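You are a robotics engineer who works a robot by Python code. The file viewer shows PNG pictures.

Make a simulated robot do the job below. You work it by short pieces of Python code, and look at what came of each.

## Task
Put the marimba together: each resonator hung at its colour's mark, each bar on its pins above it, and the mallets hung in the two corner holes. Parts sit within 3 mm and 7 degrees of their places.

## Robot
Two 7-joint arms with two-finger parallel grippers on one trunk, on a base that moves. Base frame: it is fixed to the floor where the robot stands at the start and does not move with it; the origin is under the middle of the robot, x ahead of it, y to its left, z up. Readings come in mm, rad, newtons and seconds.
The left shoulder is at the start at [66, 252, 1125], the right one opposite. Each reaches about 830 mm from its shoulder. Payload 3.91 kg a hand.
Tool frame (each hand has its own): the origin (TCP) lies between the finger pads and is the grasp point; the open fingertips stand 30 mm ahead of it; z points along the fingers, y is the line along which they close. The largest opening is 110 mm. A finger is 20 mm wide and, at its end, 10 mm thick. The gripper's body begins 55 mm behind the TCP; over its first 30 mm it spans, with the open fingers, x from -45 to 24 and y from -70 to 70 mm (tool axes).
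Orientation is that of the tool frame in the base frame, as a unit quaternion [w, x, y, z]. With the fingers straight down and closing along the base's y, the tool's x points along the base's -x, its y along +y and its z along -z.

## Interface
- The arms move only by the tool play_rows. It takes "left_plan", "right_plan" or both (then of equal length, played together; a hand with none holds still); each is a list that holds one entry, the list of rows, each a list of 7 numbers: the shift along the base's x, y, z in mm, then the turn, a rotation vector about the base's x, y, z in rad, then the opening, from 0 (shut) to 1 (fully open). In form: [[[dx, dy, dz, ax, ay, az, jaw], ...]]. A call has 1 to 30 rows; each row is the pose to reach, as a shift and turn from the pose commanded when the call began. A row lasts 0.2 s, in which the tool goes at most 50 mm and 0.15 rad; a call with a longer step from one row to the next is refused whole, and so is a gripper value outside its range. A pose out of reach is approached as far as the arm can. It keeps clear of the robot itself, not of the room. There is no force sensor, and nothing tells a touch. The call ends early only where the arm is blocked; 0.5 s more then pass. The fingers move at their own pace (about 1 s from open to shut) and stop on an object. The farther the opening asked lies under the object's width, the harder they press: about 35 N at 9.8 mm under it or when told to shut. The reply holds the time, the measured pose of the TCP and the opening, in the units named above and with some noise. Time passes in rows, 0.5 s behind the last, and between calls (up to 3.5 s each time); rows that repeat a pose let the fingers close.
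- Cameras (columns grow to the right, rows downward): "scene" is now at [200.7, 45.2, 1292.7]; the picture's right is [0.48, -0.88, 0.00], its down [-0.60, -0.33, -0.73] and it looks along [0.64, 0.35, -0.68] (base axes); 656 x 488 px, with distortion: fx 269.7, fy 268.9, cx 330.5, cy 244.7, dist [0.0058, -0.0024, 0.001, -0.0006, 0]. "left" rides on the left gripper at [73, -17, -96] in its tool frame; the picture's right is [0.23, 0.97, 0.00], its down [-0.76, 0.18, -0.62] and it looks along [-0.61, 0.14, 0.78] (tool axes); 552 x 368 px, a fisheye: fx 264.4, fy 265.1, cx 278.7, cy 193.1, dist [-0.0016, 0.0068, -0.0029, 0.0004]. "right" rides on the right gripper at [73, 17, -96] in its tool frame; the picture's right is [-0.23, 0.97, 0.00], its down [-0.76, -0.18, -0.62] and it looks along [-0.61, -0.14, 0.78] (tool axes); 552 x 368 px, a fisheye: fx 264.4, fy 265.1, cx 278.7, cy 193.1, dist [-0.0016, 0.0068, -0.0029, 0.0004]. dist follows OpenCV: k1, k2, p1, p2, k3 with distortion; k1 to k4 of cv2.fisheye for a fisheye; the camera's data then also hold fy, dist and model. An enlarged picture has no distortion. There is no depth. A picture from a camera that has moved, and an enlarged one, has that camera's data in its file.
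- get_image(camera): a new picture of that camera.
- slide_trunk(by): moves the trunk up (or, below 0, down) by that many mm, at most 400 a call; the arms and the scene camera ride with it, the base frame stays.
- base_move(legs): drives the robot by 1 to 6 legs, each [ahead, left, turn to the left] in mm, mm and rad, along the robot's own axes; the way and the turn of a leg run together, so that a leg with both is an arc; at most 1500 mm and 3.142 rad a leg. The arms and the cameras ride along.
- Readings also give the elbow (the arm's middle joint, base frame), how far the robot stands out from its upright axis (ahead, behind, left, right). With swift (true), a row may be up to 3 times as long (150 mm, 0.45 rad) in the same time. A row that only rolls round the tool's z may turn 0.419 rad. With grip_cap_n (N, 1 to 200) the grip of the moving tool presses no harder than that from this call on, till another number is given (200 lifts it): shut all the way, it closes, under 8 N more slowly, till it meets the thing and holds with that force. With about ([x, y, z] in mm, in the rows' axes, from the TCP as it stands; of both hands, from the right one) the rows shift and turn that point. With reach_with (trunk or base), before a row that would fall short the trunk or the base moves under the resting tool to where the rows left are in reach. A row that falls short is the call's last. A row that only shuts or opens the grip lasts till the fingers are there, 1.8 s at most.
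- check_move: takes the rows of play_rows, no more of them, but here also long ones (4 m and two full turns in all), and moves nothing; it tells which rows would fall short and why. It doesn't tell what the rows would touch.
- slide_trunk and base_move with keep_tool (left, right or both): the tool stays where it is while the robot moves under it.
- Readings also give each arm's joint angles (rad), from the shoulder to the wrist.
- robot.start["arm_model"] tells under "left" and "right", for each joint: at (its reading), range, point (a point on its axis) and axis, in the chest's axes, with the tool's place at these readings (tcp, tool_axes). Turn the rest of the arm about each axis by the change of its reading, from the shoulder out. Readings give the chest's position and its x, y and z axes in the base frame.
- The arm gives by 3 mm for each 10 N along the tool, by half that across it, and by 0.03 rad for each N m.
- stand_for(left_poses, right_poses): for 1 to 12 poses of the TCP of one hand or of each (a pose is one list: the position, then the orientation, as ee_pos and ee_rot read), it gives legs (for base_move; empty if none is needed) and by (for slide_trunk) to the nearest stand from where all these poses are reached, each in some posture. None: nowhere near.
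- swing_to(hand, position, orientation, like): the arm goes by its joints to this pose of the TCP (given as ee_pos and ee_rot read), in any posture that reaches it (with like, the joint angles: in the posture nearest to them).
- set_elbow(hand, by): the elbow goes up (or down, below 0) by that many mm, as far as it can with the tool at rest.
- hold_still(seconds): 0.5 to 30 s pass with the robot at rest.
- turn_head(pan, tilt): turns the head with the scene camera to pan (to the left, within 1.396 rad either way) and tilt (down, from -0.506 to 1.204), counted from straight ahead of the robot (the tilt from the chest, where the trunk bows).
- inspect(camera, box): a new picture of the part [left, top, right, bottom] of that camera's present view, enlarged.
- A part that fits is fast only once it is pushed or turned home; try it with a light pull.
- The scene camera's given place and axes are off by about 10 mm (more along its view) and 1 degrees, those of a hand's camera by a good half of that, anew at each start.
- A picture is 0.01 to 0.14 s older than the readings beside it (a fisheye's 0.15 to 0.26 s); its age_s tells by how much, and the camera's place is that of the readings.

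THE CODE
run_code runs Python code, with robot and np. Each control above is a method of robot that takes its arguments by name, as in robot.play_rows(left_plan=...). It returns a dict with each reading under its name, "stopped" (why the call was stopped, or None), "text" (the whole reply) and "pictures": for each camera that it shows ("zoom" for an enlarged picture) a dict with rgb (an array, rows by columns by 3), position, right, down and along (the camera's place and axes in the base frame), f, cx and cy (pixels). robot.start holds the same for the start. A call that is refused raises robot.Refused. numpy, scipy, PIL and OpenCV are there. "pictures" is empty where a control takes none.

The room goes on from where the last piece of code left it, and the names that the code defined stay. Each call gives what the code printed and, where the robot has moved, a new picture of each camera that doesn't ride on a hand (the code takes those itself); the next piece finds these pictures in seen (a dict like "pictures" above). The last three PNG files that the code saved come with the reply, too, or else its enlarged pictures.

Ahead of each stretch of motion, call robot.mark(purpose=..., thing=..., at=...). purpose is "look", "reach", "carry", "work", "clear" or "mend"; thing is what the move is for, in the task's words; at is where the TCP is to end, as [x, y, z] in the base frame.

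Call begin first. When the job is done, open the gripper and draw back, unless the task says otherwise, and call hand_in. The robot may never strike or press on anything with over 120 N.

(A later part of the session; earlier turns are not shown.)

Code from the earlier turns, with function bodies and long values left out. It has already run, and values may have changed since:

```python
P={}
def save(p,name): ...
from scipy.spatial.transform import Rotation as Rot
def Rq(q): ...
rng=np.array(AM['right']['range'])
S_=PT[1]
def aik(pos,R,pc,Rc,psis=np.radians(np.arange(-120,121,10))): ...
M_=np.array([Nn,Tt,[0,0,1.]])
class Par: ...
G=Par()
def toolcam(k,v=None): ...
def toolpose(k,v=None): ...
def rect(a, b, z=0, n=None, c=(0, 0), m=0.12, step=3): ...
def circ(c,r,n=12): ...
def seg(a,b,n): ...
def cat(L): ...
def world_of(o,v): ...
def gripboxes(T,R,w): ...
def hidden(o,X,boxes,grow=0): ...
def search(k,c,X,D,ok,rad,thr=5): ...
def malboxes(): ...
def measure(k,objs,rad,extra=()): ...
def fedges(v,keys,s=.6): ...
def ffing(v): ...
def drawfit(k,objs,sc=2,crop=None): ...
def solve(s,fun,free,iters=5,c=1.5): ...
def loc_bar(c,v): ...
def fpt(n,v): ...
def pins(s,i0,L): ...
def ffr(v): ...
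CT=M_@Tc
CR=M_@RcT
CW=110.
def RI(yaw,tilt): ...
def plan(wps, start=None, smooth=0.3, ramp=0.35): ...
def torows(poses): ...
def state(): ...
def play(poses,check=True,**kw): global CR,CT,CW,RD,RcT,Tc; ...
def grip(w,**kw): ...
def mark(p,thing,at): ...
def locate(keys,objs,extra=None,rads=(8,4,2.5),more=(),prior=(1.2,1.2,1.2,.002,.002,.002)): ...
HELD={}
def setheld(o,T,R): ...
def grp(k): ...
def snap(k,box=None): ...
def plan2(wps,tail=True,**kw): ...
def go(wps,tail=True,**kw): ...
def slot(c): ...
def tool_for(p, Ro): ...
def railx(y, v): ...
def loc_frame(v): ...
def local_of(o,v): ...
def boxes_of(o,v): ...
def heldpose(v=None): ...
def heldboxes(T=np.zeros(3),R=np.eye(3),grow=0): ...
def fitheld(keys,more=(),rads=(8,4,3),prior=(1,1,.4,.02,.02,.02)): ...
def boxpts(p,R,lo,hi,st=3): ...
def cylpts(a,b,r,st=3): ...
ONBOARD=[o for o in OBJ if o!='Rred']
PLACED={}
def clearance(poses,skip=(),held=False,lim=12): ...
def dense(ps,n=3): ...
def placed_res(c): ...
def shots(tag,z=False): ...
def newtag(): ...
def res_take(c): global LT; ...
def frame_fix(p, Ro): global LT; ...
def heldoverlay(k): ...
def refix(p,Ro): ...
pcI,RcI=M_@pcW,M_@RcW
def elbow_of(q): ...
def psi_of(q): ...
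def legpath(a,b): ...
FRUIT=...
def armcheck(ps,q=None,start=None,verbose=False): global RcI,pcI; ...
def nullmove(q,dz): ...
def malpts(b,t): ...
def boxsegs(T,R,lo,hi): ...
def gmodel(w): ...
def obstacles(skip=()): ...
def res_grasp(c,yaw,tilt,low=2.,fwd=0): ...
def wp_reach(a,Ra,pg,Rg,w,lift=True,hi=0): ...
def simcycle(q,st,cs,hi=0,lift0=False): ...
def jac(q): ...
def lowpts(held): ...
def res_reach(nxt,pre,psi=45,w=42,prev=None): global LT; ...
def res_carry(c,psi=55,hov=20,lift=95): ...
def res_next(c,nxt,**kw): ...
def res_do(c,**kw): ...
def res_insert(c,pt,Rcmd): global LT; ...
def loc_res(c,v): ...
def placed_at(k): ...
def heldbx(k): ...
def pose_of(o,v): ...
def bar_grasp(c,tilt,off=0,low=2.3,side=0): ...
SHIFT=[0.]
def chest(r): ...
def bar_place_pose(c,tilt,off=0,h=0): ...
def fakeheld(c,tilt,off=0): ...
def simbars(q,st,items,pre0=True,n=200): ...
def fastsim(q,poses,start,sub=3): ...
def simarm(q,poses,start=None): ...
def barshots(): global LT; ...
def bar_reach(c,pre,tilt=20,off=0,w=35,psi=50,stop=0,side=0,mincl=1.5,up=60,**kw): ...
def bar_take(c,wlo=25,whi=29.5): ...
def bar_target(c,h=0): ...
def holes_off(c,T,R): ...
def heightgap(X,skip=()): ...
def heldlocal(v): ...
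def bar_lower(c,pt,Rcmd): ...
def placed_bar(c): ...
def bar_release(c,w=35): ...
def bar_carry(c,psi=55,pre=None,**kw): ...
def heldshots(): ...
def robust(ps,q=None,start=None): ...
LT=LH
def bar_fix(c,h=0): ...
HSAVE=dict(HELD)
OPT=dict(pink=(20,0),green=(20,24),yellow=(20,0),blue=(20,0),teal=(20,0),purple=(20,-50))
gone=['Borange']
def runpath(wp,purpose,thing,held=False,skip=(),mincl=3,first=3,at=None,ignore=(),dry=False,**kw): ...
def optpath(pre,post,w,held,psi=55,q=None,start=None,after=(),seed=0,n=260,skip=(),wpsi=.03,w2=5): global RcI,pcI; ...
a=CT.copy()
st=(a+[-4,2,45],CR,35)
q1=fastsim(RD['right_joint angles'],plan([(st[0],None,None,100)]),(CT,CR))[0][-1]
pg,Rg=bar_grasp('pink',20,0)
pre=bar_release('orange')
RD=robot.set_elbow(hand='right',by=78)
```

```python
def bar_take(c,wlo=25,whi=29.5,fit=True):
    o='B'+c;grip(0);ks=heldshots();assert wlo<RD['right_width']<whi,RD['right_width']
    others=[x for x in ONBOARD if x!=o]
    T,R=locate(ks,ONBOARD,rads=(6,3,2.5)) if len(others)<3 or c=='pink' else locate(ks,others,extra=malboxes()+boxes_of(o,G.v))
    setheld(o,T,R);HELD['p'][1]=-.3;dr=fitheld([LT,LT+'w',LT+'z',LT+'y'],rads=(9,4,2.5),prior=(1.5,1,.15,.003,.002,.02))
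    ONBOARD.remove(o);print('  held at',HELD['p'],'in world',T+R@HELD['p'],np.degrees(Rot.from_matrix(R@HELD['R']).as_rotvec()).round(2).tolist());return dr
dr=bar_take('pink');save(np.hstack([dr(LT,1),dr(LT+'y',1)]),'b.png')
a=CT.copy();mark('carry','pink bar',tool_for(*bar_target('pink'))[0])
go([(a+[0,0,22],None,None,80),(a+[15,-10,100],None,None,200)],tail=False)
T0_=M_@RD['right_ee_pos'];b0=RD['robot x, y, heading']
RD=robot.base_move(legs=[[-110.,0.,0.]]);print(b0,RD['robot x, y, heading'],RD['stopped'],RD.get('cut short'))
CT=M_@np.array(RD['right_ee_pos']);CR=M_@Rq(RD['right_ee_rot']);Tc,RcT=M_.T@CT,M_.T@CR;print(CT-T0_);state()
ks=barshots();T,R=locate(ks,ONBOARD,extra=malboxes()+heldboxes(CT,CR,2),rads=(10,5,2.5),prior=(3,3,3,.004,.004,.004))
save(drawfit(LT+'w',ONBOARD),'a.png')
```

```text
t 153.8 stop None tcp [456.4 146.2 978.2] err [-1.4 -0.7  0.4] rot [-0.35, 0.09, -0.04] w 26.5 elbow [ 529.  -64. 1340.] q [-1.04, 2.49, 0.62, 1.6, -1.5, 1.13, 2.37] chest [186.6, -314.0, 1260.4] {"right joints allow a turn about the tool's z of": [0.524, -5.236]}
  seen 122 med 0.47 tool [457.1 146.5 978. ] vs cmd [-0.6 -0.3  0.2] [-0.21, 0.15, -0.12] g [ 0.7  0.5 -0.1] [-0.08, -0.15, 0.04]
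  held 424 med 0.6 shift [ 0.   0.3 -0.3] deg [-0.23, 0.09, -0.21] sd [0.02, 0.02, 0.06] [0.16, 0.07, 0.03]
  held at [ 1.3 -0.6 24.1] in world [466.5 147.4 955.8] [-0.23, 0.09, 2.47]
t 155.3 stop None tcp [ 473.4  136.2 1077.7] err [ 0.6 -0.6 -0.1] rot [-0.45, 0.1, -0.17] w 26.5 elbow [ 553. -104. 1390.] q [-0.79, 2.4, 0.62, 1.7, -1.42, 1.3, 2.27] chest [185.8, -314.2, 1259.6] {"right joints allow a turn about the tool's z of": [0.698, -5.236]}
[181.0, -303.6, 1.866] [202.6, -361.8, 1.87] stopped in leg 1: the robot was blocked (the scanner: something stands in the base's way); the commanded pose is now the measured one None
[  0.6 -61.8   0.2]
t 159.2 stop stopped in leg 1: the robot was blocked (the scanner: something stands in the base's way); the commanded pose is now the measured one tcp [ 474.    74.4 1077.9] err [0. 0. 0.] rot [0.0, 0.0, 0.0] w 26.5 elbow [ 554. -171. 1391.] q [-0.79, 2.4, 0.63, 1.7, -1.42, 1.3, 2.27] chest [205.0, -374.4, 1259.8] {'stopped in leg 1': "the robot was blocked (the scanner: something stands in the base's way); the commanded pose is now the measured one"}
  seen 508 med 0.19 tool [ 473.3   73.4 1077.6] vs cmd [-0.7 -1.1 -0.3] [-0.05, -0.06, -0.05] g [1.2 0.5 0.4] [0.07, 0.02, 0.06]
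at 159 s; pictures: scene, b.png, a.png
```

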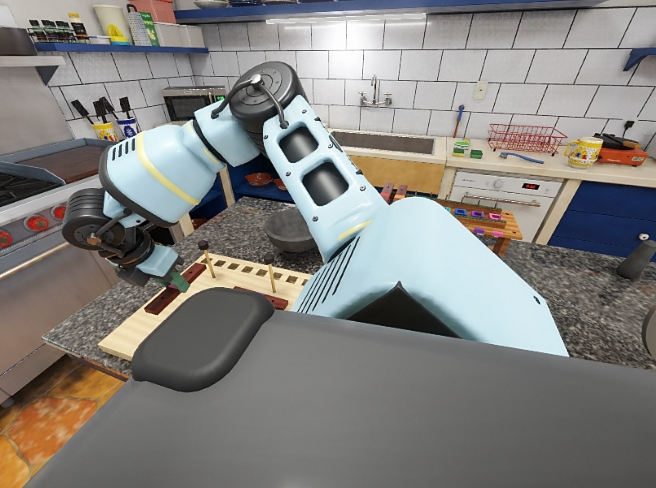

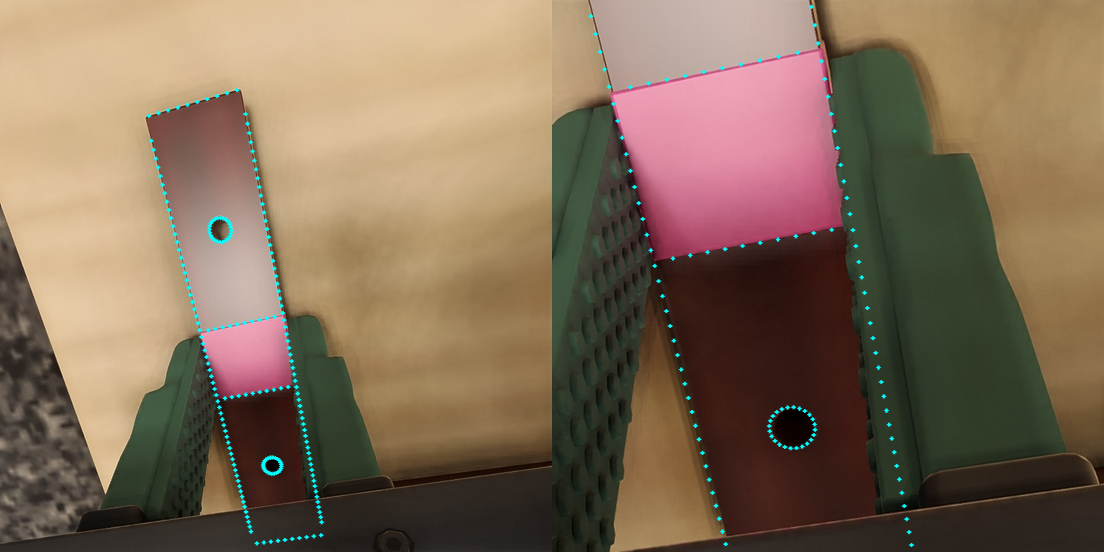

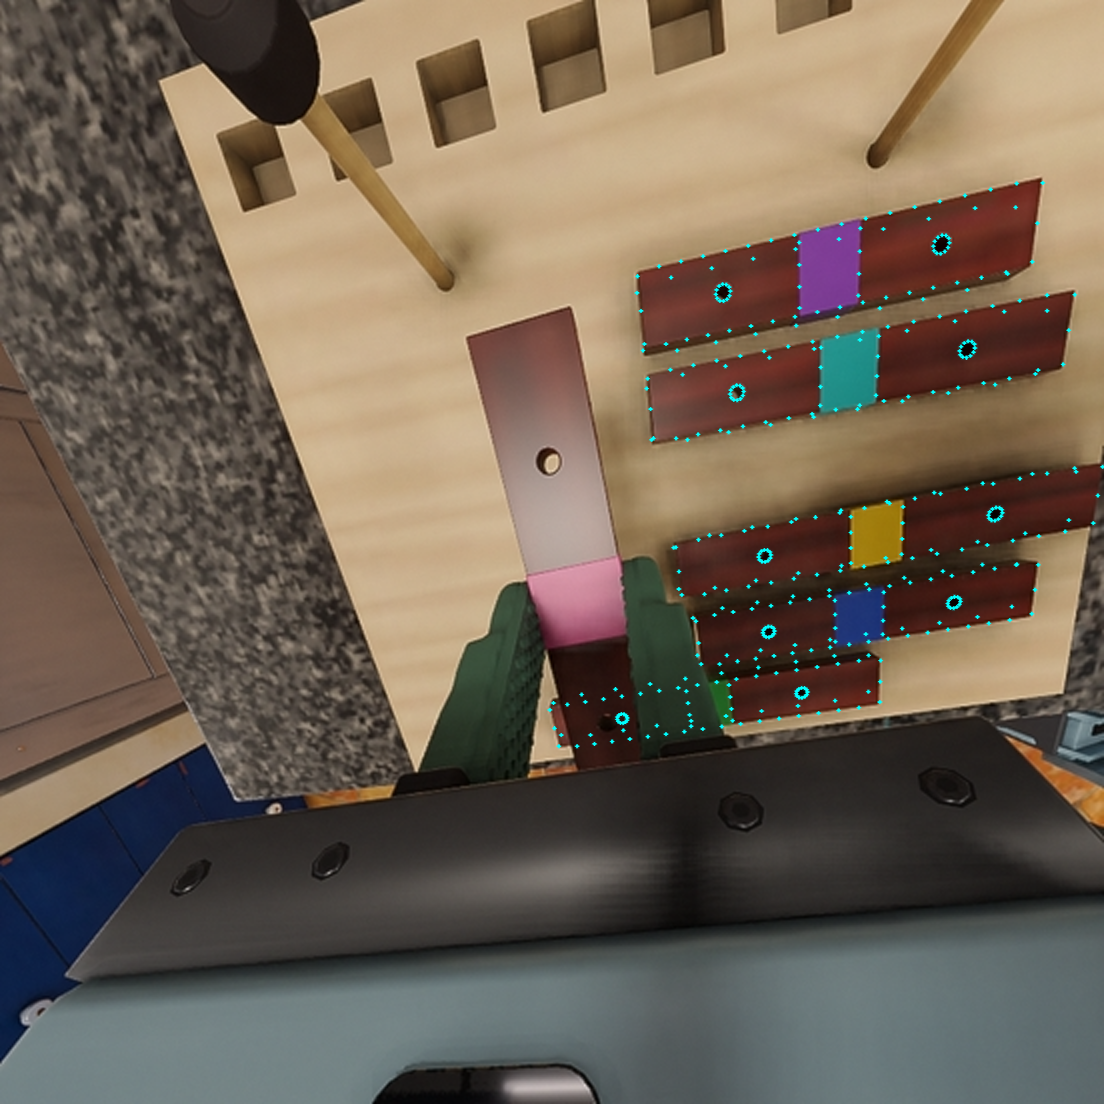

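```python
CT=T.copy();CR=R.copy();Tc,RcT=M_.T@CT,M_.T@CR
armcheck([(CT,CR,0)]);print(pcI+RcI@S_)
L_=[(c,*bar_grasp(c,*o)) for c,o in [('green',(20,24)),('yellow',(20,0)),('yellow',(16,0)),('blue',(20,0)),('blue',(16,0)),('teal',(20,0)),('teal',(20,-78)),('purple',(23,-50))]]+[('malL',np.array([610,105,1075.]),RI(50,40)),('malR',np.array([615,-75,1080.]),RI(30,30)),('plY',*bar_place_pose('yellow',16,0,50)),('plG',*bar_place_pose('green',20,24,50)),('plB',*bar_place_pose('blue',16,0,50)),('plP',*bar_place_pose('pink',20,0,50))]
for c,pg,Rg in L_:
    d,o=aik(M_.T@pg,M_.T@Rg,*chest(RD),np.radians(np.arange(0,100,5)));o=[x for x in o if x[1][1]>np.pi/2 and x[1][5]>0 and x[3]>.06]
    print('  ',c,round(d),(o[0][0],o[-1][0],round(max(x[3] for x in o),2)) if o else None,end=';')
def bar_carry(c,psi=50,pre=None,**kw):
    ph,Rh=tool_for(*bar_target(c,21+6));a=CT.copy()
    wp=optpath([(a+[0,0,22],None,None,80),(a+[0,0,60],None,None,200)] if pre is None else pre,[(ph+[-5,3,30],Rh,None,235),(ph+[0,0,14],Rh,None,90),(ph,Rh,None,55)],None,True,psi=psi,after=[(ph-[0,0,27],None,None,100)],**kw)
    runpath(wp,'carry',c+' bar',held=True,mincl=1.5,at=tool_for(*bar_target(c))[0])
    return bar_fix(c,.2)
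pt,Rcmd,dr,T,R=bar_carry('pink',pre=[],n=350)
save(np.hstack([drawfit(LT,['F'],sc=1),dr(LT,1),dr(LT+'y',1)]),'a.png')
```

```text
arm: to fruit 181 to parts 291 psi 53 -> 53 q end [-0.8, 2.41, 0.63, 1.7, -1.42, 1.3, 2.28] margin 0.16 j 2 max step 0
[ 345.5 -392.6 1257. ]
   green 384 (40, 65, np.float64(0.24));   yellow 306 (20, 75, np.float64(0.17));   yellow 316 (25, 75, np.float64(0.21));   blue 297 (25, 75, np.float64(0.14));   blue 308 (30, 75, np.float64(0.18));   teal 353 (20, 85, np.float64(0.34));   teal 297 (10, 95, np.float64(0.14));   purple 342 (15, 95, np.float64(0.3));   malL 446 (25, 75, np.float64(0.49));   malR 329 (25, 95, np.float64(0.26));   plY 598 (0, 95, np.float64(0.54));   plG 606 (0, 95, np.float64(0.52));   plB 607 (0, 95, np.float64(0.4));   plP 615 (0, 95, np.float64(0.36));  via [  63.   50.   89.   31.   97.   72.   64. -127.] cost 37.15
24 rows {'pins/held': (6.0, 68)}
  arm: to fruit 18 to parts 273 psi 54 -> 177 q end [-0.76, 1.11, 2.48, 0.81, -2.98, 1.76, -0.28] margin -0.29 j 6 max step 0.26
  if the elbow began 8 mm off: [(174, np.float64(1.09), np.float64(0.21)), (84, np.float64(2.32), np.float64(0.63))]
Traceback (most recent call last):
  File "code89", line 13, in <module>
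    pt,Rcmd,dr,T,R=bar_carry('pink',pre=[],n=350)
                   ~~~~~~~~~^^^^^^^^^^^^^^^^^^^^^
  File "code89", line 11, in bar_carry
    runpath(wp,'carry',c+' bar',held=True,mincl=1.5,at=tool_for(*bar_target(c))[0])
    ~~~~~~~^^^^^^^^^^^^^^^^^^^^^^^^^^^^^^^^^^^^^^^^^^^^^^^^^^^^^^^^^^^^^^^^^^^^^^^^
  File "code86", line 7, in runpath
    assert all(v[0]>mincl for k,v in cl.items() if k.split('/')[0] not in ignore) and dm>100 and dl>85 and mg.min()>.03 and m2>.01
           ^^^^^^^^^^^^^^^^^^^^^^^^^^^^^^^^^^^^^^^^^^^^^^^^^^^^^^^^^^^^^^^^^^^^^^^^^^^^^^^^^^^^^^^^^^^^^^^^^^^^^^^^^^^^^^^^^^^^^^^
AssertionError
at 159 s; pictures: none, as the robot has not moved
```

```python
import types
src='''
    rs=np.random.RandomState(seed);c0=[np.array([0,0,25,0,0,0,25,0.])]+[rs.randn(8)*[90,90,45,70,90,90,45,70]+[0,0,25,0,0,0,25,0] for _ in range(n//2)]
    cs=[cost(x) for x in c0];out=[]
    for j in np.argsort(cs)[:2]:
        best,cb=c0[j],cs[j];sg=45
        for i in range(n):
            x=best+rs.randn(8)*sg*(rs.rand(8)<.5);c=cost(x)
            if c<cb: best,cb=x,c
            sg=max(6,sg*.992)
        out.append((cb,best))
    cb,best=min(out,key=lambda a:a[0])
'''
def optpath(pre,post,w,held,psi=55,q=None,start=None,after=(),seed=0,n=260,skip=(),wpsi=.03,w2=5):
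    global pcI,RcI
    pcW,RcW=chest(RD);pcI,RcI=M_@pcW,M_@RcW
    q=np.array(RD['right_joint angles'] if q is None else q);start=start or (CT,CR,CW)
    A=pre[-1][0] if pre else start[0];Ra=[start[1]]+[x[1] for x in pre if x[1] is not None];Ra=Ra[-1];B,Rb=post[0][0],post[0][1];rvab=Rot.from_matrix(Rb@Ra.T).as_rotvec();LP=lowpts(held)
    def build(x): return list(pre)+[(A+(B-A)*f+x[4*i:4*i+3],Rot.from_rotvec(rvab*np.clip(f+x[4*i+3]/150,0,1)).as_matrix()@Ra,w,235) for i,f in enumerate([1/3,2/3])]+list(post)
    def cost(x):
        wp=build(x);pts=[(A,Ra)]+[(a[0],a[1]) for a in wp[len(pre):len(pre)+3]]
        T=sum(max(np.linalg.norm(b[0]-a[0])/235,np.arccos(np.clip((np.trace(b[1]@a[1].T)-1)/2,-1,1))/.68) for a,b in zip(pts,pts[1:]))
        ln=sum(np.linalg.norm(b[0]-a[0]) for a,b in zip(pts,pts[1:]))
        X=np.vstack([(a[0]*(1-f)+b[0]*f)+LP@(a[1]*(1-f)+b[1]*f).T for a,b in zip(pts,pts[1:]) for f in np.linspace(0,1,12)])
        gap=heightgap(X,skip);c=T+ln/300+.15*np.clip(-gap,0,None).sum()
        seq=[];prev=start;dts=[]
        for p_,R_,_,sp in wp+list(after):
            R_=prev[1] if R_ is None else R_;dt=max(np.linalg.norm(p_-prev[0])/sp,np.arccos(np.clip((np.trace(R_@prev[1].T)-1)/2,-1,1))/.68,.02);k=int(dt/.22+.99)
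            dv=Rot.from_matrix(R_@prev[1].T).as_rotvec();RR=Rot.from_rotvec(np.outer(np.arange(1,k+1)/k,dv)).as_matrix()@prev[1]
            seq+=[(prev[0]+(p_-prev[0])*(j+1)/k,RR[j]) for j in range(k)];prev=(p_,R_);dts+=[dt/k]*k
        Q,PP,err=fastsim(q,seq,start,2)
        mg=np.minimum(Q-rng[:,0],rng[:,1]-Q).min(0);m2=mg[1];mg[1]=1;S=np.concatenate([PP[:,3]*(1-f)+PP[:,j]*f for j in(1,5) for f in(0,.2,.45)])
        dm=np.linalg.norm(S[:,None]-FRUIT[::3],axis=2).min();st=(np.abs(np.diff(Q,axis=0)).max(1)/dts[1:]).max()*.2
        a=PP[-1,5]-PP[-1,1];a/=np.linalg.norm(a);u=np.array([0,0,1.])-a*a[2];e=PP[-1,3]-PP[-1,1];ps_=np.degrees(np.arctan2(e@np.cross(a,u),e@u))
        return c+25*max(0,.14-mg.min())+w2*max(0,.14-m2)+.08*max(0,135-dm)+25*max(0,st-.23)+wpsi*max(0,abs(ps_-psi)-6)+200*max(0,err-.01)+6*max(0,1.85-Q[:,1].min())+8*max(0,.5-Q[:,3].min())
    rs=np.random.RandomState(seed);c0=[np.array([0,0,25,0,0,0,25,0.])]+[rs.randn(8)*[90,90,45,70,90,90,45,70]+[0,0,25,0,0,0,25,0] for _ in range(n//2)]
    cs=[cost(x) for x in c0];out=[]
    for j in np.argsort(cs)[:2]:
        best,cb=c0[j],cs[j];sg=45
        for i in range(n):
            x=best+rs.randn(8)*sg*(rs.rand(8)<.5);c=cost(x)
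            if c<cb: best,cb=x,c
            sg=max(6,sg*.992)
        out.append((cb,best))
    cb,best=min(out,key=lambda a:a[0])
    print('  via',best.round(),'cost',round(cb,2));return build(best)
ph,Rh=tool_for(*bar_target('pink',27));post=[(ph+[-5,3,30],Rh,None,235),(ph+[0,0,14],Rh,None,90),(ph,Rh,None,55)]
for dz in[0,20]:
    q=nullmove(RD['right_joint angles'],dz) if dz else np.array(RD['right_joint angles']);print(dz,psi_of(q),q.round(2).tolist())
    wp=optpath([],post,None,True,psi=55,q=q);ps=plan2(wp);print(len(ps),end='');armcheck(ps,q);robust(ps,q)
    if dz==0: wp0=wp
```

```text
0 52.75578309739551 [-0.79, 2.4, 0.63, 1.7, -1.42, 1.3, 2.27]
  via [  64.   94.   19. -108.  126.  111.   24.  -57.] cost 31.41
25  arm: to fruit 20 to parts 237 psi 53 -> 172 q end [-0.81, 1.08, 2.43, 0.81, -2.88, 1.75, -0.24] margin -0.06 j 6 max step 0.26
  if the elbow began 8 mm off: [(169, np.float64(1.06), np.float64(0.19)), (67, np.float64(2.33), np.float64(0.49))]
20 45.83112362394663 [-0.73, 2.48, 0.5, 1.7, -1.34, 1.2, 2.26]
  via [150.  59.  42. 121. 131.  17.  49. -54.] cost 7.25
25  arm: to fruit 165 to parts 240 psi 46 -> 71 q end [1.39, 2.33, -1.6, 0.81, -1.24, 1.19, 0.06] margin 0.12 j 2 max step 0.22
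  if the elbow began 8 mm off: [(73, np.float64(2.33), np.float64(0.31)), (69, np.float64(2.33), np.float64(0.19))]
at 159 s; pictures: none, as the robot has not moved
```

```python
mark('carry','pink bar',tool_for(*bar_target('pink'))[0])
RD=robot.set_elbow(hand='right',by=26);state()
pt,Rcmd,dr,T,R=bar_carry('pink',pre=[],psi=55)
save(np.hstack([drawfit(LT,['F'],sc=1),dr(LT,1),dr(LT+'y',1)]),'a.png')
```

```text
t 160.2 stop None tcp [ 474.4   74.5 1077.5] err [ 1.1  1.2 -0.1] rot [-0.04, 0.07, -0.08] w 26.5 elbow [ 531. -161. 1415.] q [-0.74, 2.5, 0.48, 1.69, -1.32, 1.18, 2.25] chest [205.0, -376.5, 1261.1] {}
  via [ 161.   37.   43.  165.  139. -107.   14.  -63.] cost 7.02
24 rows {'pins/held': (6.0, 68)}
  arm: to fruit 168 to parts 238 psi 45 -> 67 q end [1.34, 2.32, -1.63, 0.81, -1.19, 1.16, 0.06] margin 0.1 j 2 max step 0.21
  if the elbow began 8 mm off: [(70, np.float64(2.32), np.float64(0.3)), (66, np.float64(2.32), np.float64(0.19))]
t 165.2 stop None tcp [ 985.3 -594.4 1143.9] err [0.6 0.3 0.7] rot [0.28, 0.47, 0.05] w 26.5 elbow [ 615. -579. 1324.] q [1.36, 2.31, -1.62, 0.78, -1.2, 1.18, 0.05] chest [204.4, -375.3, 1259.2] {"right joints allow a turn about the tool's z of": [3.142, -2.967]}
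  held 429 med 0.34 shift [ 0.1 -0.2  0. ] deg [-0.01, -0.08, 0.13] sd [0.02, 0.02, 0.04] [0.11, 0.08, 0.03]
  seen 501 med 0.21 tool [ 985.2 -594.7 1142.6] vs cmd [ 0.5  0.1 -0.6] [0.16, 0.38, -0.01] g [-0.3 -0.4  0.4] [0.12, 0.08, 0.08]
  holes vs pin tips [0.4 0.1 5.2] [ 0.4 -0.1  5.6]
at 165 s; pictures: scene, a.png
```

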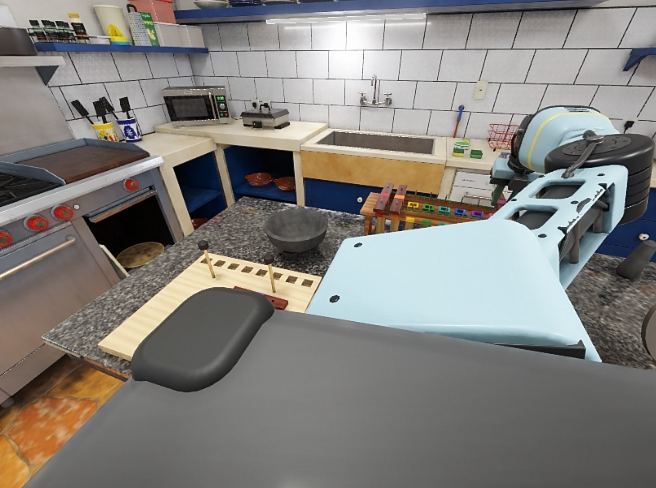

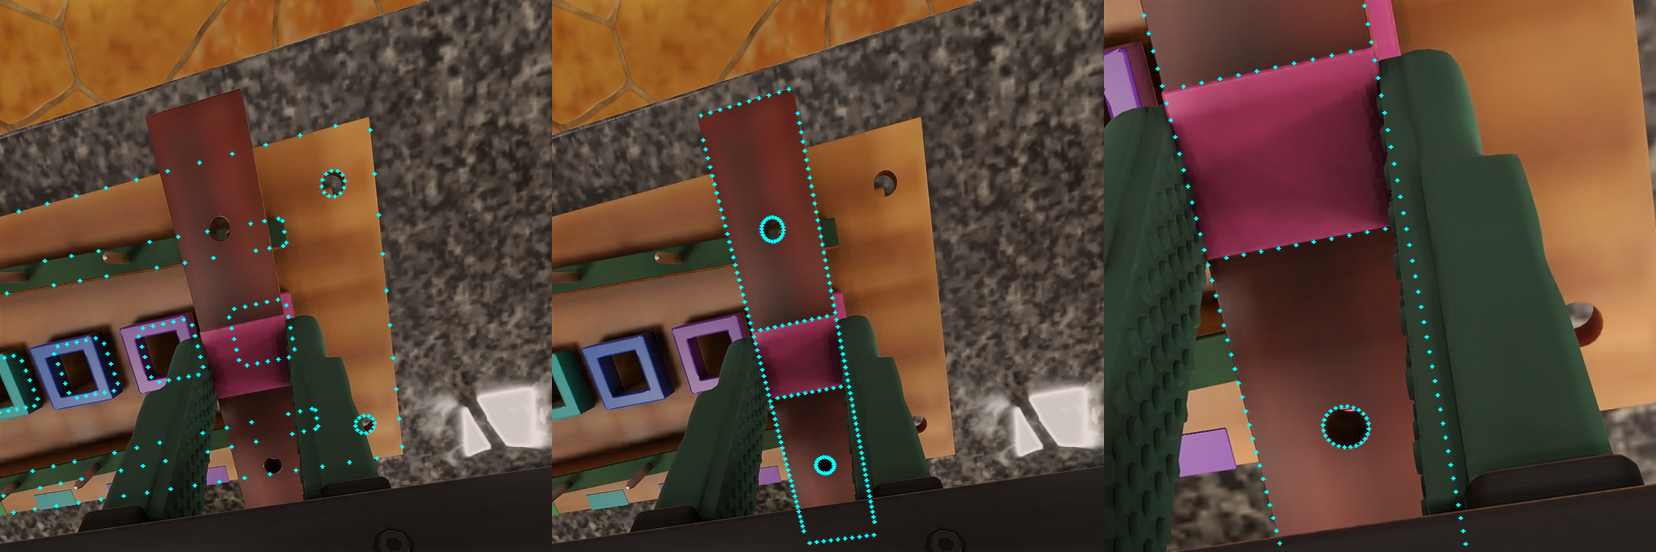

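```python
def soften(pt,Rcmd,f=.65):
    pt=pt.copy();pt[:2]=CT[:2]+f*(pt[:2]-CT[:2]);return pt,Rot.from_rotvec(f*Rot.from_matrix(Rcmd@CR.T).as_rotvec()).as_matrix()@CR
d,dr=bar_lower('pink',*soften(pt,Rcmd));save(np.hstack([P[LT]['rgb'],dr(LT+'y',1)]),'a.png')
def tryreach(c,tl,off,dzs,w=35,psi=48,stop=0,side=0):
    a=CT.copy();pre=[(a+[0,0,20],None,w,90),(a+[-4,2,45],None,w,180)];st=(pre[-1][0],CR,w);q1=fastsim(RD['right_joint angles'],plan([(st[0],None,None,100)]),(CT,CR))[0][-1]
    pg,Rg=bar_grasp(c,tl,off,side=side)
    for dz in dzs:
        q=nullmove(q1,dz) if dz else q1;print(dz,round(psi_of(q)))
        wp=optpath([],[(pg+[0,0,60],Rg,w,235),(pg+[0,0,20],Rg,w,150),(pg,Rg,w,50)],w,False,psi=psi,q=q,start=st,n=200);ps=plan2(wp,start=st);print(len(ps),end='');armcheck(ps,q,st);robust(ps,q,st)
tryreach('green',20,24,[0,50])
```

```text
t 166.9 stop None tcp [ 984.5 -594.6 1117. ] err [0.2 0.1 0.7] rot [0.52, 0.06, 0.17] w 26.5 elbow [ 612. -587. 1316.] q [1.41, 2.32, -1.68, 0.82, -1.21, 1.12, 0.07] chest [204.4, -375.4, 1259.2] {"right joints allow a turn about the tool's z of": [3.142, -2.967]}
  held 423 med 0.4 shift [0. 0. 0.] deg [-0.0, -0.01, -0.01] sd [0.02, 0.02, 0.04] [0.11, 0.09, 0.03]
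  seen 412 med 0.2 tool [ 984.4 -595.  1116.4] vs cmd [ 0.  -0.3  0. ] [0.55, 0.08, 0.03] g [ 0.4 -0.1 -0.1] [-0.02, -0.07, 0.12]
  holes vs pin tips [ -0.1  -0.1 -20.5] [ -0.1  -0.2 -20.8]
  bar rel place [-0.2 -0.3  0.3]
0 68
  via [158. -18.  69. -76.  27. 113. 100. -25.] cost 7.22
27  arm: to fruit 171 to parts 237 psi 67 -> 47 q end [-0.84, 2.37, 0.43, 2.05, -1.95, 0.64, 1.34] margin 0.15 j 2 max step 0.21
  if the elbow began 8 mm off: [(50, np.float64(2.32), np.float64(0.29)), (41, np.float64(2.44), np.float64(0.17))]
50 29
  via [ 99.  41.  86.   4. 176. -28. 120. -11.] cost 7.64
26  arm: to fruit 177 to parts 241 psi 29 -> 37 q end [-0.77, 2.5, 0.29, 2.05, -1.95, 0.5, 1.45] margin 0.05 j 2 max step 0.18
  if the elbow began 8 mm off: [(37, np.float64(2.5), np.float64(0.18)), (37, np.float64(2.5), np.float64(0.39))]
at 167 s; pictures: scene, a.png
```

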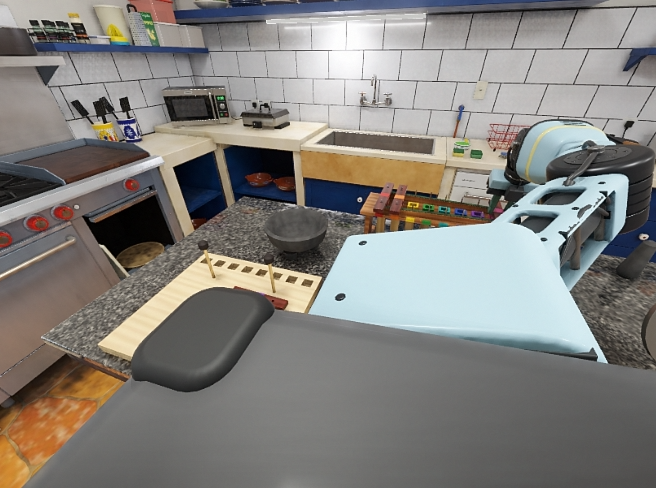

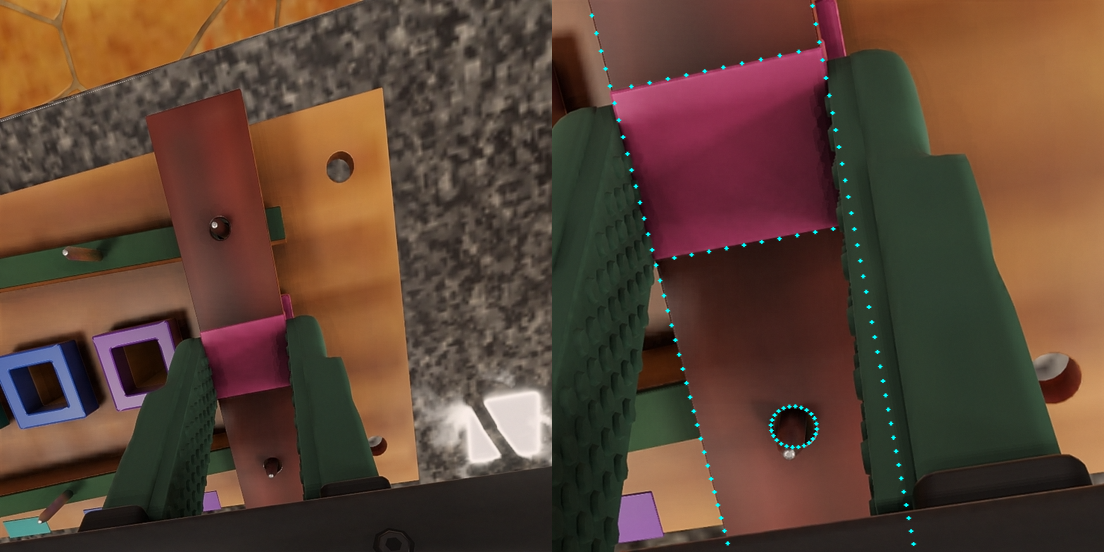

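```python
def auto_reach(c,prev,tl,off,w=35,psi=48,stop=0,side=0,dzs=(0,20,40,60),mincl=1.5,rel=None):
    # choose, without moving, whether the elbow must be raised; then let go and reach
    a=CT.copy();wr=35;pre=[(a+[0,0,20],None,wr,90),(a+[-4,2,45],None,wr,180)];st=(pre[-1][0],CR,wr)
    armcheck([(CT,CR,0)]);q1=fastsim(RD['right_joint angles'],plan([(st[0],None,None,100)]),(CT,CR))[0][-1]
    pg,Rg=bar_grasp(c,tl,off,side=side)
    post=[(pg+[0,0,60],Rg,w,235)]+([(pg+[0,0,stop+15],Rg,w,130),(pg+[0,0,stop],Rg,w,55)] if stop else [(pg+[0,0,20],Rg,w,150),(pg,Rg,w,50)])
    for dz in dzs:
        q=nullmove(q1,dz) if dz else q1;print('raise',dz,'psi',round(psi_of(q)))
        wp=optpath([],post,w,False,psi=psi,q=q,start=st,n=220,after=[(pg,None,None,50)] if stop else ());ps=plan2(wp,start=st);Q,dm,dl,mg=armcheck(ps,q,st);rb=robust(ps,q,st)
        if np.abs(np.diff(Q,axis=0)).max()<.25 and all(x[1]>1.9 and x[2]<.27 for x in rb) and dm>115 and len(ps)<=26 and np.delete(mg,1).min()>.08: break
    else: raise Exception('no steady way')
    bar_release(prev)
    if dz:
        go(pre,tail=False);global RD;RD=robot.set_elbow(hand='right',by=dz);state();pre=[]
    runpath(pre+wp,'reach',c+' bar',skip=['B'+c],ignore=list(PLACED),mincl=mincl,at=pg)
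    T,R=locate(barshots(),ONBOARD);print('  tool vs grasp',T-pg);return T,R,pg,Rg
```

```text
Traceback (most recent call last):
  File "code93", line 15
SyntaxError: name 'RD' is used prior to global declaration
at 167 s; pictures: none, as the robot has not moved
```

```python
def auto_reach(c,prev,tl,off,w=35,psi=48,stop=0,side=0,dzs=(0,20,40,60),mincl=1.5):
    # choose, without moving, whether the elbow must be raised; then let go and reach
    global RD
    a=CT.copy();wr=35;pre=[(a+[0,0,20],None,wr,90),(a+[-4,2,45],None,wr,180)];st=(pre[-1][0],CR,wr)
    armcheck([(CT,CR,0)]);q1=fastsim(RD['right_joint angles'],plan([(st[0],None,None,100)]),(CT,CR))[0][-1]
    pg,Rg=bar_grasp(c,tl,off,side=side)
    post=[(pg+[0,0,60],Rg,w,235)]+([(pg+[0,0,stop+15],Rg,w,130),(pg+[0,0,stop],Rg,w,55)] if stop else [(pg+[0,0,20],Rg,w,150),(pg,Rg,w,50)])
    for dz in dzs:
        q=nullmove(q1,dz) if dz else q1;print('raise',dz,'psi',round(psi_of(q)))
        wp=optpath([],post,w,False,psi=psi,q=q,start=st,n=220,after=[(pg,None,None,50)] if stop else ());ps=plan2(wp,start=st);Q,dm,dl,mg=armcheck(ps,q,st);rb=robust(ps,q,st)
        if np.abs(np.diff(Q,axis=0)).max()<.25 and all(x[1]>1.9 and x[2]<.27 for x in rb) and dm>115 and len(ps)<=27 and np.delete(mg,1).min()>.08: break
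    else: raise Exception('no steady way')
    bar_release(prev)
    if dz:
        go(pre,tail=False);RD=robot.set_elbow(hand='right',by=dz);state();pre=[]
    runpath(pre+wp,'reach',c+' bar',skip=['B'+c],ignore=list(PLACED),mincl=mincl,at=pg)
    T,R=locate(barshots(),ONBOARD);print('  tool vs grasp',T-pg);return T,R,pg,Rg
auto_reach('green','pink',20,24)
save(np.hstack([drawfit(LT,ONBOARD,sc=1),drawfit(LT+'w',ONBOARD,sc=1)]),'a.png')
```

```text
arm: to fruit 162 to parts 474 psi 68 -> 68 q end [1.41, 2.32, -1.68, 0.83, -1.22, 1.12, 0.08] margin 0.24 j 2 max step 0
raise 0 psi 68
  via [  25.  130.   24. -142.  -19.  103.   98.  -21.] cost 7.4
  arm: to fruit 171 to parts 236 psi 67 -> 47 q end [-0.84, 2.36, 0.44, 2.05, -1.95, 0.65, 1.34] margin 0.09 j 2 max step 0.23
  if the elbow began 8 mm off: [(51, np.float64(2.31), np.float64(0.35)), (41, np.float64(2.44), np.float64(0.22))]
raise 20 psi 54
  via [115.  64.  43.   2.  82.  73.  76.  -3.] cost 7.08
  arm: to fruit 173 to parts 239 psi 54 -> 42 q end [-0.8, 2.43, 0.36, 2.05, -1.94, 0.58, 1.39] margin 0.14 j 2 max step 0.21
  if the elbow began 8 mm off: [(50, np.float64(2.33), np.float64(0.38)), (37, np.float64(2.5), np.float64(0.17))]
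raise 40 psi 39
  via [ 76.  49.  51. -22.  -7.  77.  46.   2.] cost 7.3
  arm: to fruit 176 to parts 243 psi 38 -> 40 q end [-0.79, 2.45, 0.34, 2.05, -1.95, 0.55, 1.41] margin 0.05 j 2 max step 0.21
  if the elbow began 8 mm off: [(40, np.float64(2.45), np.float64(0.21)), (40, np.float64(2.45), np.float64(0.46))]
raise 60 psi 14
  via [76. 78. 31. 26. 58. 72. 74. 14.] cost 7.57
  arm: to fruit 178 to parts 241 psi 14 -> 37 q end [-0.77, 2.5, 0.29, 2.05, -1.95, 0.5, 1.45] margin 0.05 j 2 max step 0.21
  if the elbow began 8 mm off: [(37, np.float64(2.5), np.float64(0.2)), (37, np.float64(2.5), np.float64(0.42))]
Traceback (most recent call last):
  File "code94", line 19, in <module>
    auto_reach('green','pink',20,24)
    ~~~~~~~~~~^^^^^^^^^^^^^^^^^^^^^^
  File "code94", line 13, in auto_reach
    else: raise Exception('no steady way')
          ^^^^^^^^^^^^^^^^^^^^^^^^^^^^^^^^
Exception: no steady way
at 167 s; pictures: none, as the robot has not moved
```

```python
def optpath(pre,post,w,held,psi=55,q=None,start=None,after=(),seed=0,n=220,skip=(),wpsi=.03,w2=4):
    global pcI,RcI
    pcW,RcW=chest(RD);pcI,RcI=M_@pcW,M_@RcW
    q=np.array(RD['right_joint angles'] if q is None else q);start=start or (CT,CR,CW);qs=[nullmove(q,-5),nullmove(q,5)]
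    A=pre[-1][0] if pre else start[0];Ra=[start[1]]+[x[1] for x in pre if x[1] is not None];Ra=Ra[-1];B,Rb=post[0][0],post[0][1];rvab=Rot.from_matrix(Rb@Ra.T).as_rotvec();LP=lowpts(held)
    def build(x): return list(pre)+[(A+(B-A)*f+x[4*i:4*i+3],Rot.from_rotvec(rvab*np.clip(f+x[4*i+3]/150,0,1)).as_matrix()@Ra,w,235) for i,f in enumerate([1/3,2/3])]+list(post)
    def cost(x,cb=1e9):
        wp=build(x);pts=[(A,Ra)]+[(a[0],a[1]) for a in wp[len(pre):len(pre)+3]]
        T=sum(max(np.linalg.norm(b[0]-a[0])/235,np.arccos(np.clip((np.trace(b[1]@a[1].T)-1)/2,-1,1))/.68) for a,b in zip(pts,pts[1:]))
        ln=sum(np.linalg.norm(b[0]-a[0]) for a,b in zip(pts,pts[1:]))
        X=np.vstack([(a[0]*(1-f)+b[0]*f)+LP@(a[1]*(1-f)+b[1]*f).T for a,b in zip(pts,pts[1:]) for f in np.linspace(0,1,12)])
        gap=heightgap(X,skip);c=T+ln/300+.15*np.clip(-gap,0,None).sum()
        if c>cb: return c
        seq=[];prev=start;dts=[]
        for p_,R_,_,sp in wp+list(after):
            R_=prev[1] if R_ is None else R_;dt=max(np.linalg.norm(p_-prev[0])/sp,np.arccos(np.clip((np.trace(R_@prev[1].T)-1)/2,-1,1))/.68,.02);k=int(dt/.22+.99)
            dv=Rot.from_matrix(R_@prev[1].T).as_rotvec();RR=Rot.from_rotvec(np.outer(np.arange(1,k+1)/k,dv)).as_matrix()@prev[1]
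            seq+=[(prev[0]+(p_-prev[0])*(j+1)/k,RR[j]) for j in range(k)];prev=(p_,R_);dts+=[dt/k]*k
        pen=0
        for q_ in qs:
            Q,PP,err=fastsim(q_,seq,start,2)
            mg=np.minimum(Q-rng[:,0],rng[:,1]-Q).min(0);m2=mg[1];mg[1]=1;S=np.concatenate([PP[:,3]*(1-f)+PP[:,j]*f for j in(1,5) for f in(0,.2,.45)])
            dm=np.linalg.norm(S[:,None]-FRUIT[::3],axis=2).min();st=(np.abs(np.diff(Q,axis=0)).max(1)/dts[1:]).max()*.2
            a=PP[-1,5]-PP[-1,1];a/=np.linalg.norm(a);u=np.array([0,0,1.])-a*a[2];e=PP[-1,3]-PP[-1,1];ps_=np.degrees(np.arctan2(e@np.cross(a,u),e@u))
            pen=max(pen,25*max(0,.14-mg.min())+w2*max(0,.14-m2)+.08*max(0,135-dm)+25*max(0,st-.23)+wpsi*max(0,abs(ps_-psi)-6)+200*max(0,err-.01)+6*max(0,1.85-Q[:,1].min())+6*max(0,.3-Q[:,5].min())+8*max(0,.5-Q[:,3].min()))
            if c+pen>cb: break
        return c+pen
    rs=np.random.RandomState(seed);c0=[np.array([0,0,25,0,0,0,25,0.])]+[rs.randn(8)*[90,90,45,70,90,90,45,70]+[30,30,35,0,30,30,45,0] for _ in range(n//2)]
    cs=[cost(x,40) for x in c0];out=[]
    for j in np.argsort(cs)[:2]:
        best=c0[j];cb=cost(best);sg=45
        for i in range(2*n):
            x=best+rs.randn(8)*sg*(rs.rand(8)<.5);c=cost(x,cb)
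            if c<cb: best,cb=x,c
            sg=max(6,sg*.996)
        out.append((cb,best))
    cb,best=min(out,key=lambda a:a[0])
    print('  via',best.round(),'cost',round(cb,2));return build(best)
def robust(ps,q=None,start=None):
    q=np.array(RD['right_joint angles'] if q is None else q);out=[]
    for dz in(-5,5):
        Q=fastsim(nullmove(q,dz),ps,start or (CT,CR),4)[0];out.append((round(psi_of(Q[-1])),round(float(Q[:,1].min()),2),round(float(np.abs(np.diff(Q,axis=0)).max()),2),round(float(Q[:,5].min()),2)))
    print('  if the elbow began 5 mm off:',out);return out
def auto_reach(c,prev,tl,off,w=35,psi=48,stop=0,side=0,dzs=(0,20,40,60),mincl=1.5):
    global RD
    a=CT.copy();wr=35;pre=[(a+[0,0,20],None,wr,90),(a+[-4,2,45],None,wr,180)];st=(pre[-1][0],CR,wr)
    armcheck([(CT,CR,0)]);q1=fastsim(RD['right_joint angles'],plan([(st[0],None,None,100)]),(CT,CR))[0][-1]
    pg,Rg=bar_grasp(c,tl,off,side=side)
    post=[(pg+[0,0,60],Rg,w,235)]+([(pg+[0,0,stop+15],Rg,w,130),(pg+[0,0,stop],Rg,w,55)] if stop else [(pg+[0,0,20],Rg,w,150),(pg,Rg,w,50)])
    for dz in dzs:
        q=nullmove(q1,dz) if dz else q1;print('raise',dz,'psi',round(psi_of(q)))
        wp=optpath([],post,w,False,psi=psi,q=q,start=st,after=[(pg,None,None,50)] if stop else ());ps=plan2(wp,start=st);Q,dm,dl,mg=armcheck(ps,q,st);rb=robust(ps,q,st)
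        if np.abs(np.diff(Q,axis=0)).max()<.25 and all(x[1]>1.8 and x[2]<.27 and x[3]>.2 for x in rb) and dm>115 and len(ps)<=27 and np.delete(mg,1).min()>.08: break
    else: raise Exception('no steady way')
    bar_release(prev)
    if dz:
        go(pre,tail=False);RD=robot.set_elbow(hand='right',by=dz);state();pre=[]
    runpath(pre+wp,'reach',c+' bar',skip=['B'+c],ignore=list(PLACED),mincl=mincl,at=pg)
    T,R=locate(barshots(),ONBOARD);print('  tool vs grasp',T-pg);return T,R,pg,Rg
auto_reach('green','pink',20,24)
save(np.hstack([drawfit(LT,ONBOARD,sc=1),drawfit(LT+'w',ONBOARD,sc=1)]),'a.png')
```

```text
arm: to fruit 162 to parts 474 psi 68 -> 68 q end [1.41, 2.32, -1.68, 0.83, -1.22, 1.12, 0.08] margin 0.24 j 2 max step 0
raise 0 psi 68
  via [ 91.  91.  59. -76.  66. 122. 106. -35.] cost 7.31
  arm: to fruit 171 to parts 237 psi 67 -> 47 q end [-0.84, 2.36, 0.44, 2.05, -1.95, 0.64, 1.34] margin 0.14 j 2 max step 0.19
  if the elbow began 5 mm off: [(49, 1.89, 0.22, 0.68), (44, 2.14, 0.19, 0.6)]
t 167.5 stop None tcp [ 984.7 -594.2 1116.9] err [0.3 0.5 0.6] rot [0.17, -0.12, -0.01] w 34.9 elbow [ 612. -585. 1316.] q [1.41, 2.32, -1.68, 0.83, -1.21, 1.12, 0.07] chest [204.4, -375.4, 1259.2] {"right joints allow a turn about the tool's z of": [3.142, -2.967]}
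29 rows {'Bpink/tip': (4.4, 0), 'Bpink/tip2': (7.4, 0)}
  arm: to fruit 163 to parts 237 psi 68 -> 47 q end [-0.84, 2.36, 0.44, 2.05, -1.95, 0.64, 1.34] margin 0.14 j 2 max step 0.19
  if the elbow began 5 mm off: [(49, 1.9, 0.22, 0.68), (44, 2.13, 0.19, 0.6)]
t 173.5 stop None tcp [395.6  40.1 979.2] err [0.5 0.9 1.4] rot [0.01, 0.5, 0.12] w 34.9 elbow [ 568. -172. 1370.] q [-0.84, 2.36, 0.44, 2.04, -1.93, 0.64, 1.32] chest [205.1, -375.2, 1261.5] {"right joints allow a turn about the tool's z of": [1.745, -4.538]}
  seen 111 med 0.39 tool [395.3  39.7 980. ] vs cmd [0.3 0.5 2.2] [0.03, 0.51, -0.04] g [ 0.1  0.3 -2.2] [0.03, -0.06, 0.15]
  tool vs grasp [0.3 0.5 2.2]
at 174 s; pictures: scene, a.png
```

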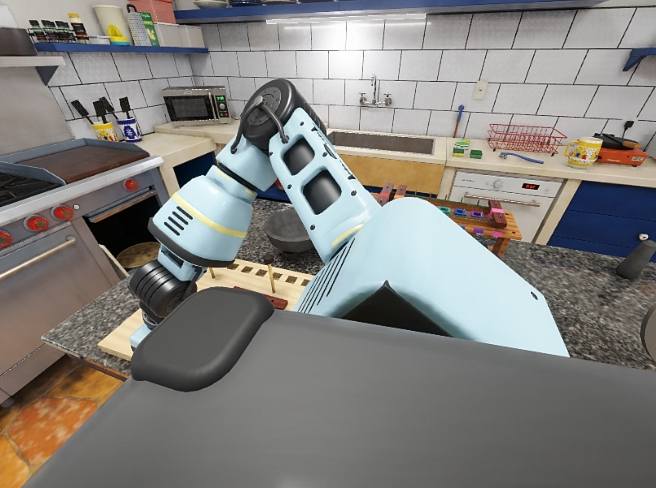

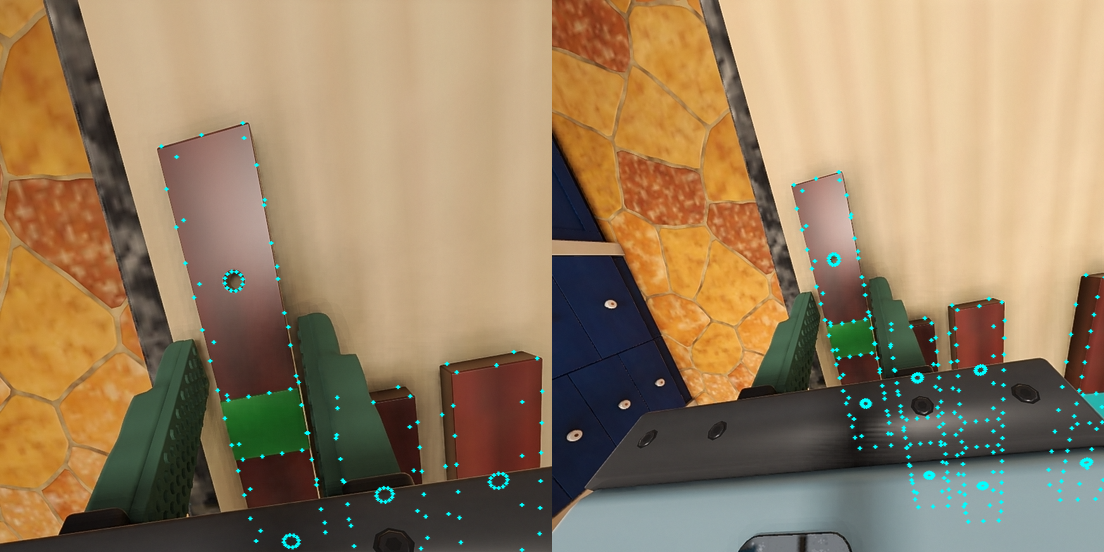

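```python
def bar_take(c,wlo=25,whi=29.5):
    o='B'+c;grip(0);ks=heldshots();assert wlo<RD['right_width']<whi,RD['right_width']
    T,R=locate(ks,ONBOARD,rads=(6,3,2.5))
    setheld(o,T,R);HELD['p'][1]=-.4;dr=fitheld([LT,LT+'w',LT+'z',LT+'y'],rads=(9,4,2.5),prior=(1.5,1,.15,.003,.002,.02))
    ONBOARD.remove(o);print('  held at',HELD['p'],'in world',T+R@HELD['p'],np.degrees(Rot.from_matrix(R@HELD['R']).as_rotvec()).round(2).tolist());return dr
dr=bar_take('green');save(np.hstack([dr(LT,1),dr(LT+'y',1)]),'b.png')
pt,Rcmd,dr,T,R=bar_carry('green',psi=55)
save(np.hstack([drawfit(LT,['F'],sc=1),dr(LT,1),dr(LT+'y',1)]),'a.png')
```

```text
t 174.1 stop None tcp [393.9  39.6 979.2] err [-1.2  0.4  1.4] rot [0.03, 0.11, -0.04] w 27.2 elbow [ 567. -170. 1369.] q [-0.84, 2.36, 0.44, 2.05, -1.94, 0.65, 1.34] chest [205.0, -375.2, 1261.5] {"right joints allow a turn about the tool's z of": [1.745, -4.538]}
  seen 91 med 0.37 tool [395.6  40.  979.2] vs cmd [0.5 0.8 1.4] [0.05, 0.08, 0.03] g [ 0.1 -0.4 -1.6] [0.02, 0.05, -0.06]
  held 295 med 0.43 shift [ 0.   0.2 -0.1] deg [-0.09, 0.14, -0.12] sd [0.03, 0.04, 0.08] [0.16, 0.08, 0.04]
  held at [-23.1  -0.6  16.4] in world [395.5  24.  955.9] [-0.18, 0.04, 91.53]
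  via [ 85.  69.  58.  37. 166. -82.  44.  69.] cost 6.15
25 rows {'pins/held': (6.0, 71)}
  arm: to fruit 171 to parts 232 psi 47 -> 56 q end [1.01, 2.1, -1.45, 0.89, -1.13, 1.09, 0.4] margin 0.21 j 2 max step 0.18
  if the elbow began 5 mm off: [(58, 1.87, 0.22, 0.68), (54, 2.03, 0.16, 0.62)]
t 179.4 stop None tcp [1011.3 -411.1 1145. ] err [ 0.5 -0.2  0.8] rot [0.1, -0.19, 0.11] w 27.2 elbow [ 648. -490. 1351.] q [0.99, 2.1, -1.44, 0.88, -1.1, 1.08, 0.39] chest [204.7, -375.7, 1259.2] {"right joints allow a turn about the tool's z of": [2.793, -3.316]}
  held 292 med 0.38 shift [-0.1  0.1 -0. ] deg [0.01, -0.26, -0.24] sd [0.03, 0.04, 0.05] [0.11, 0.09, 0.04]
  seen 470 med 0.32 tool [1010.3 -411.8 1144.9] vs cmd [-0.5 -0.9  0.7] [0.12, -0.27, -0.0] g [ 1.   0.7 -0.6] [0.09, -0.06, 0.09]
  holes vs pin tips [-0.4 -1.   7.1] [-0.4 -0.5  6.2]
at 179 s; pictures: scene, b.png, a.png
```

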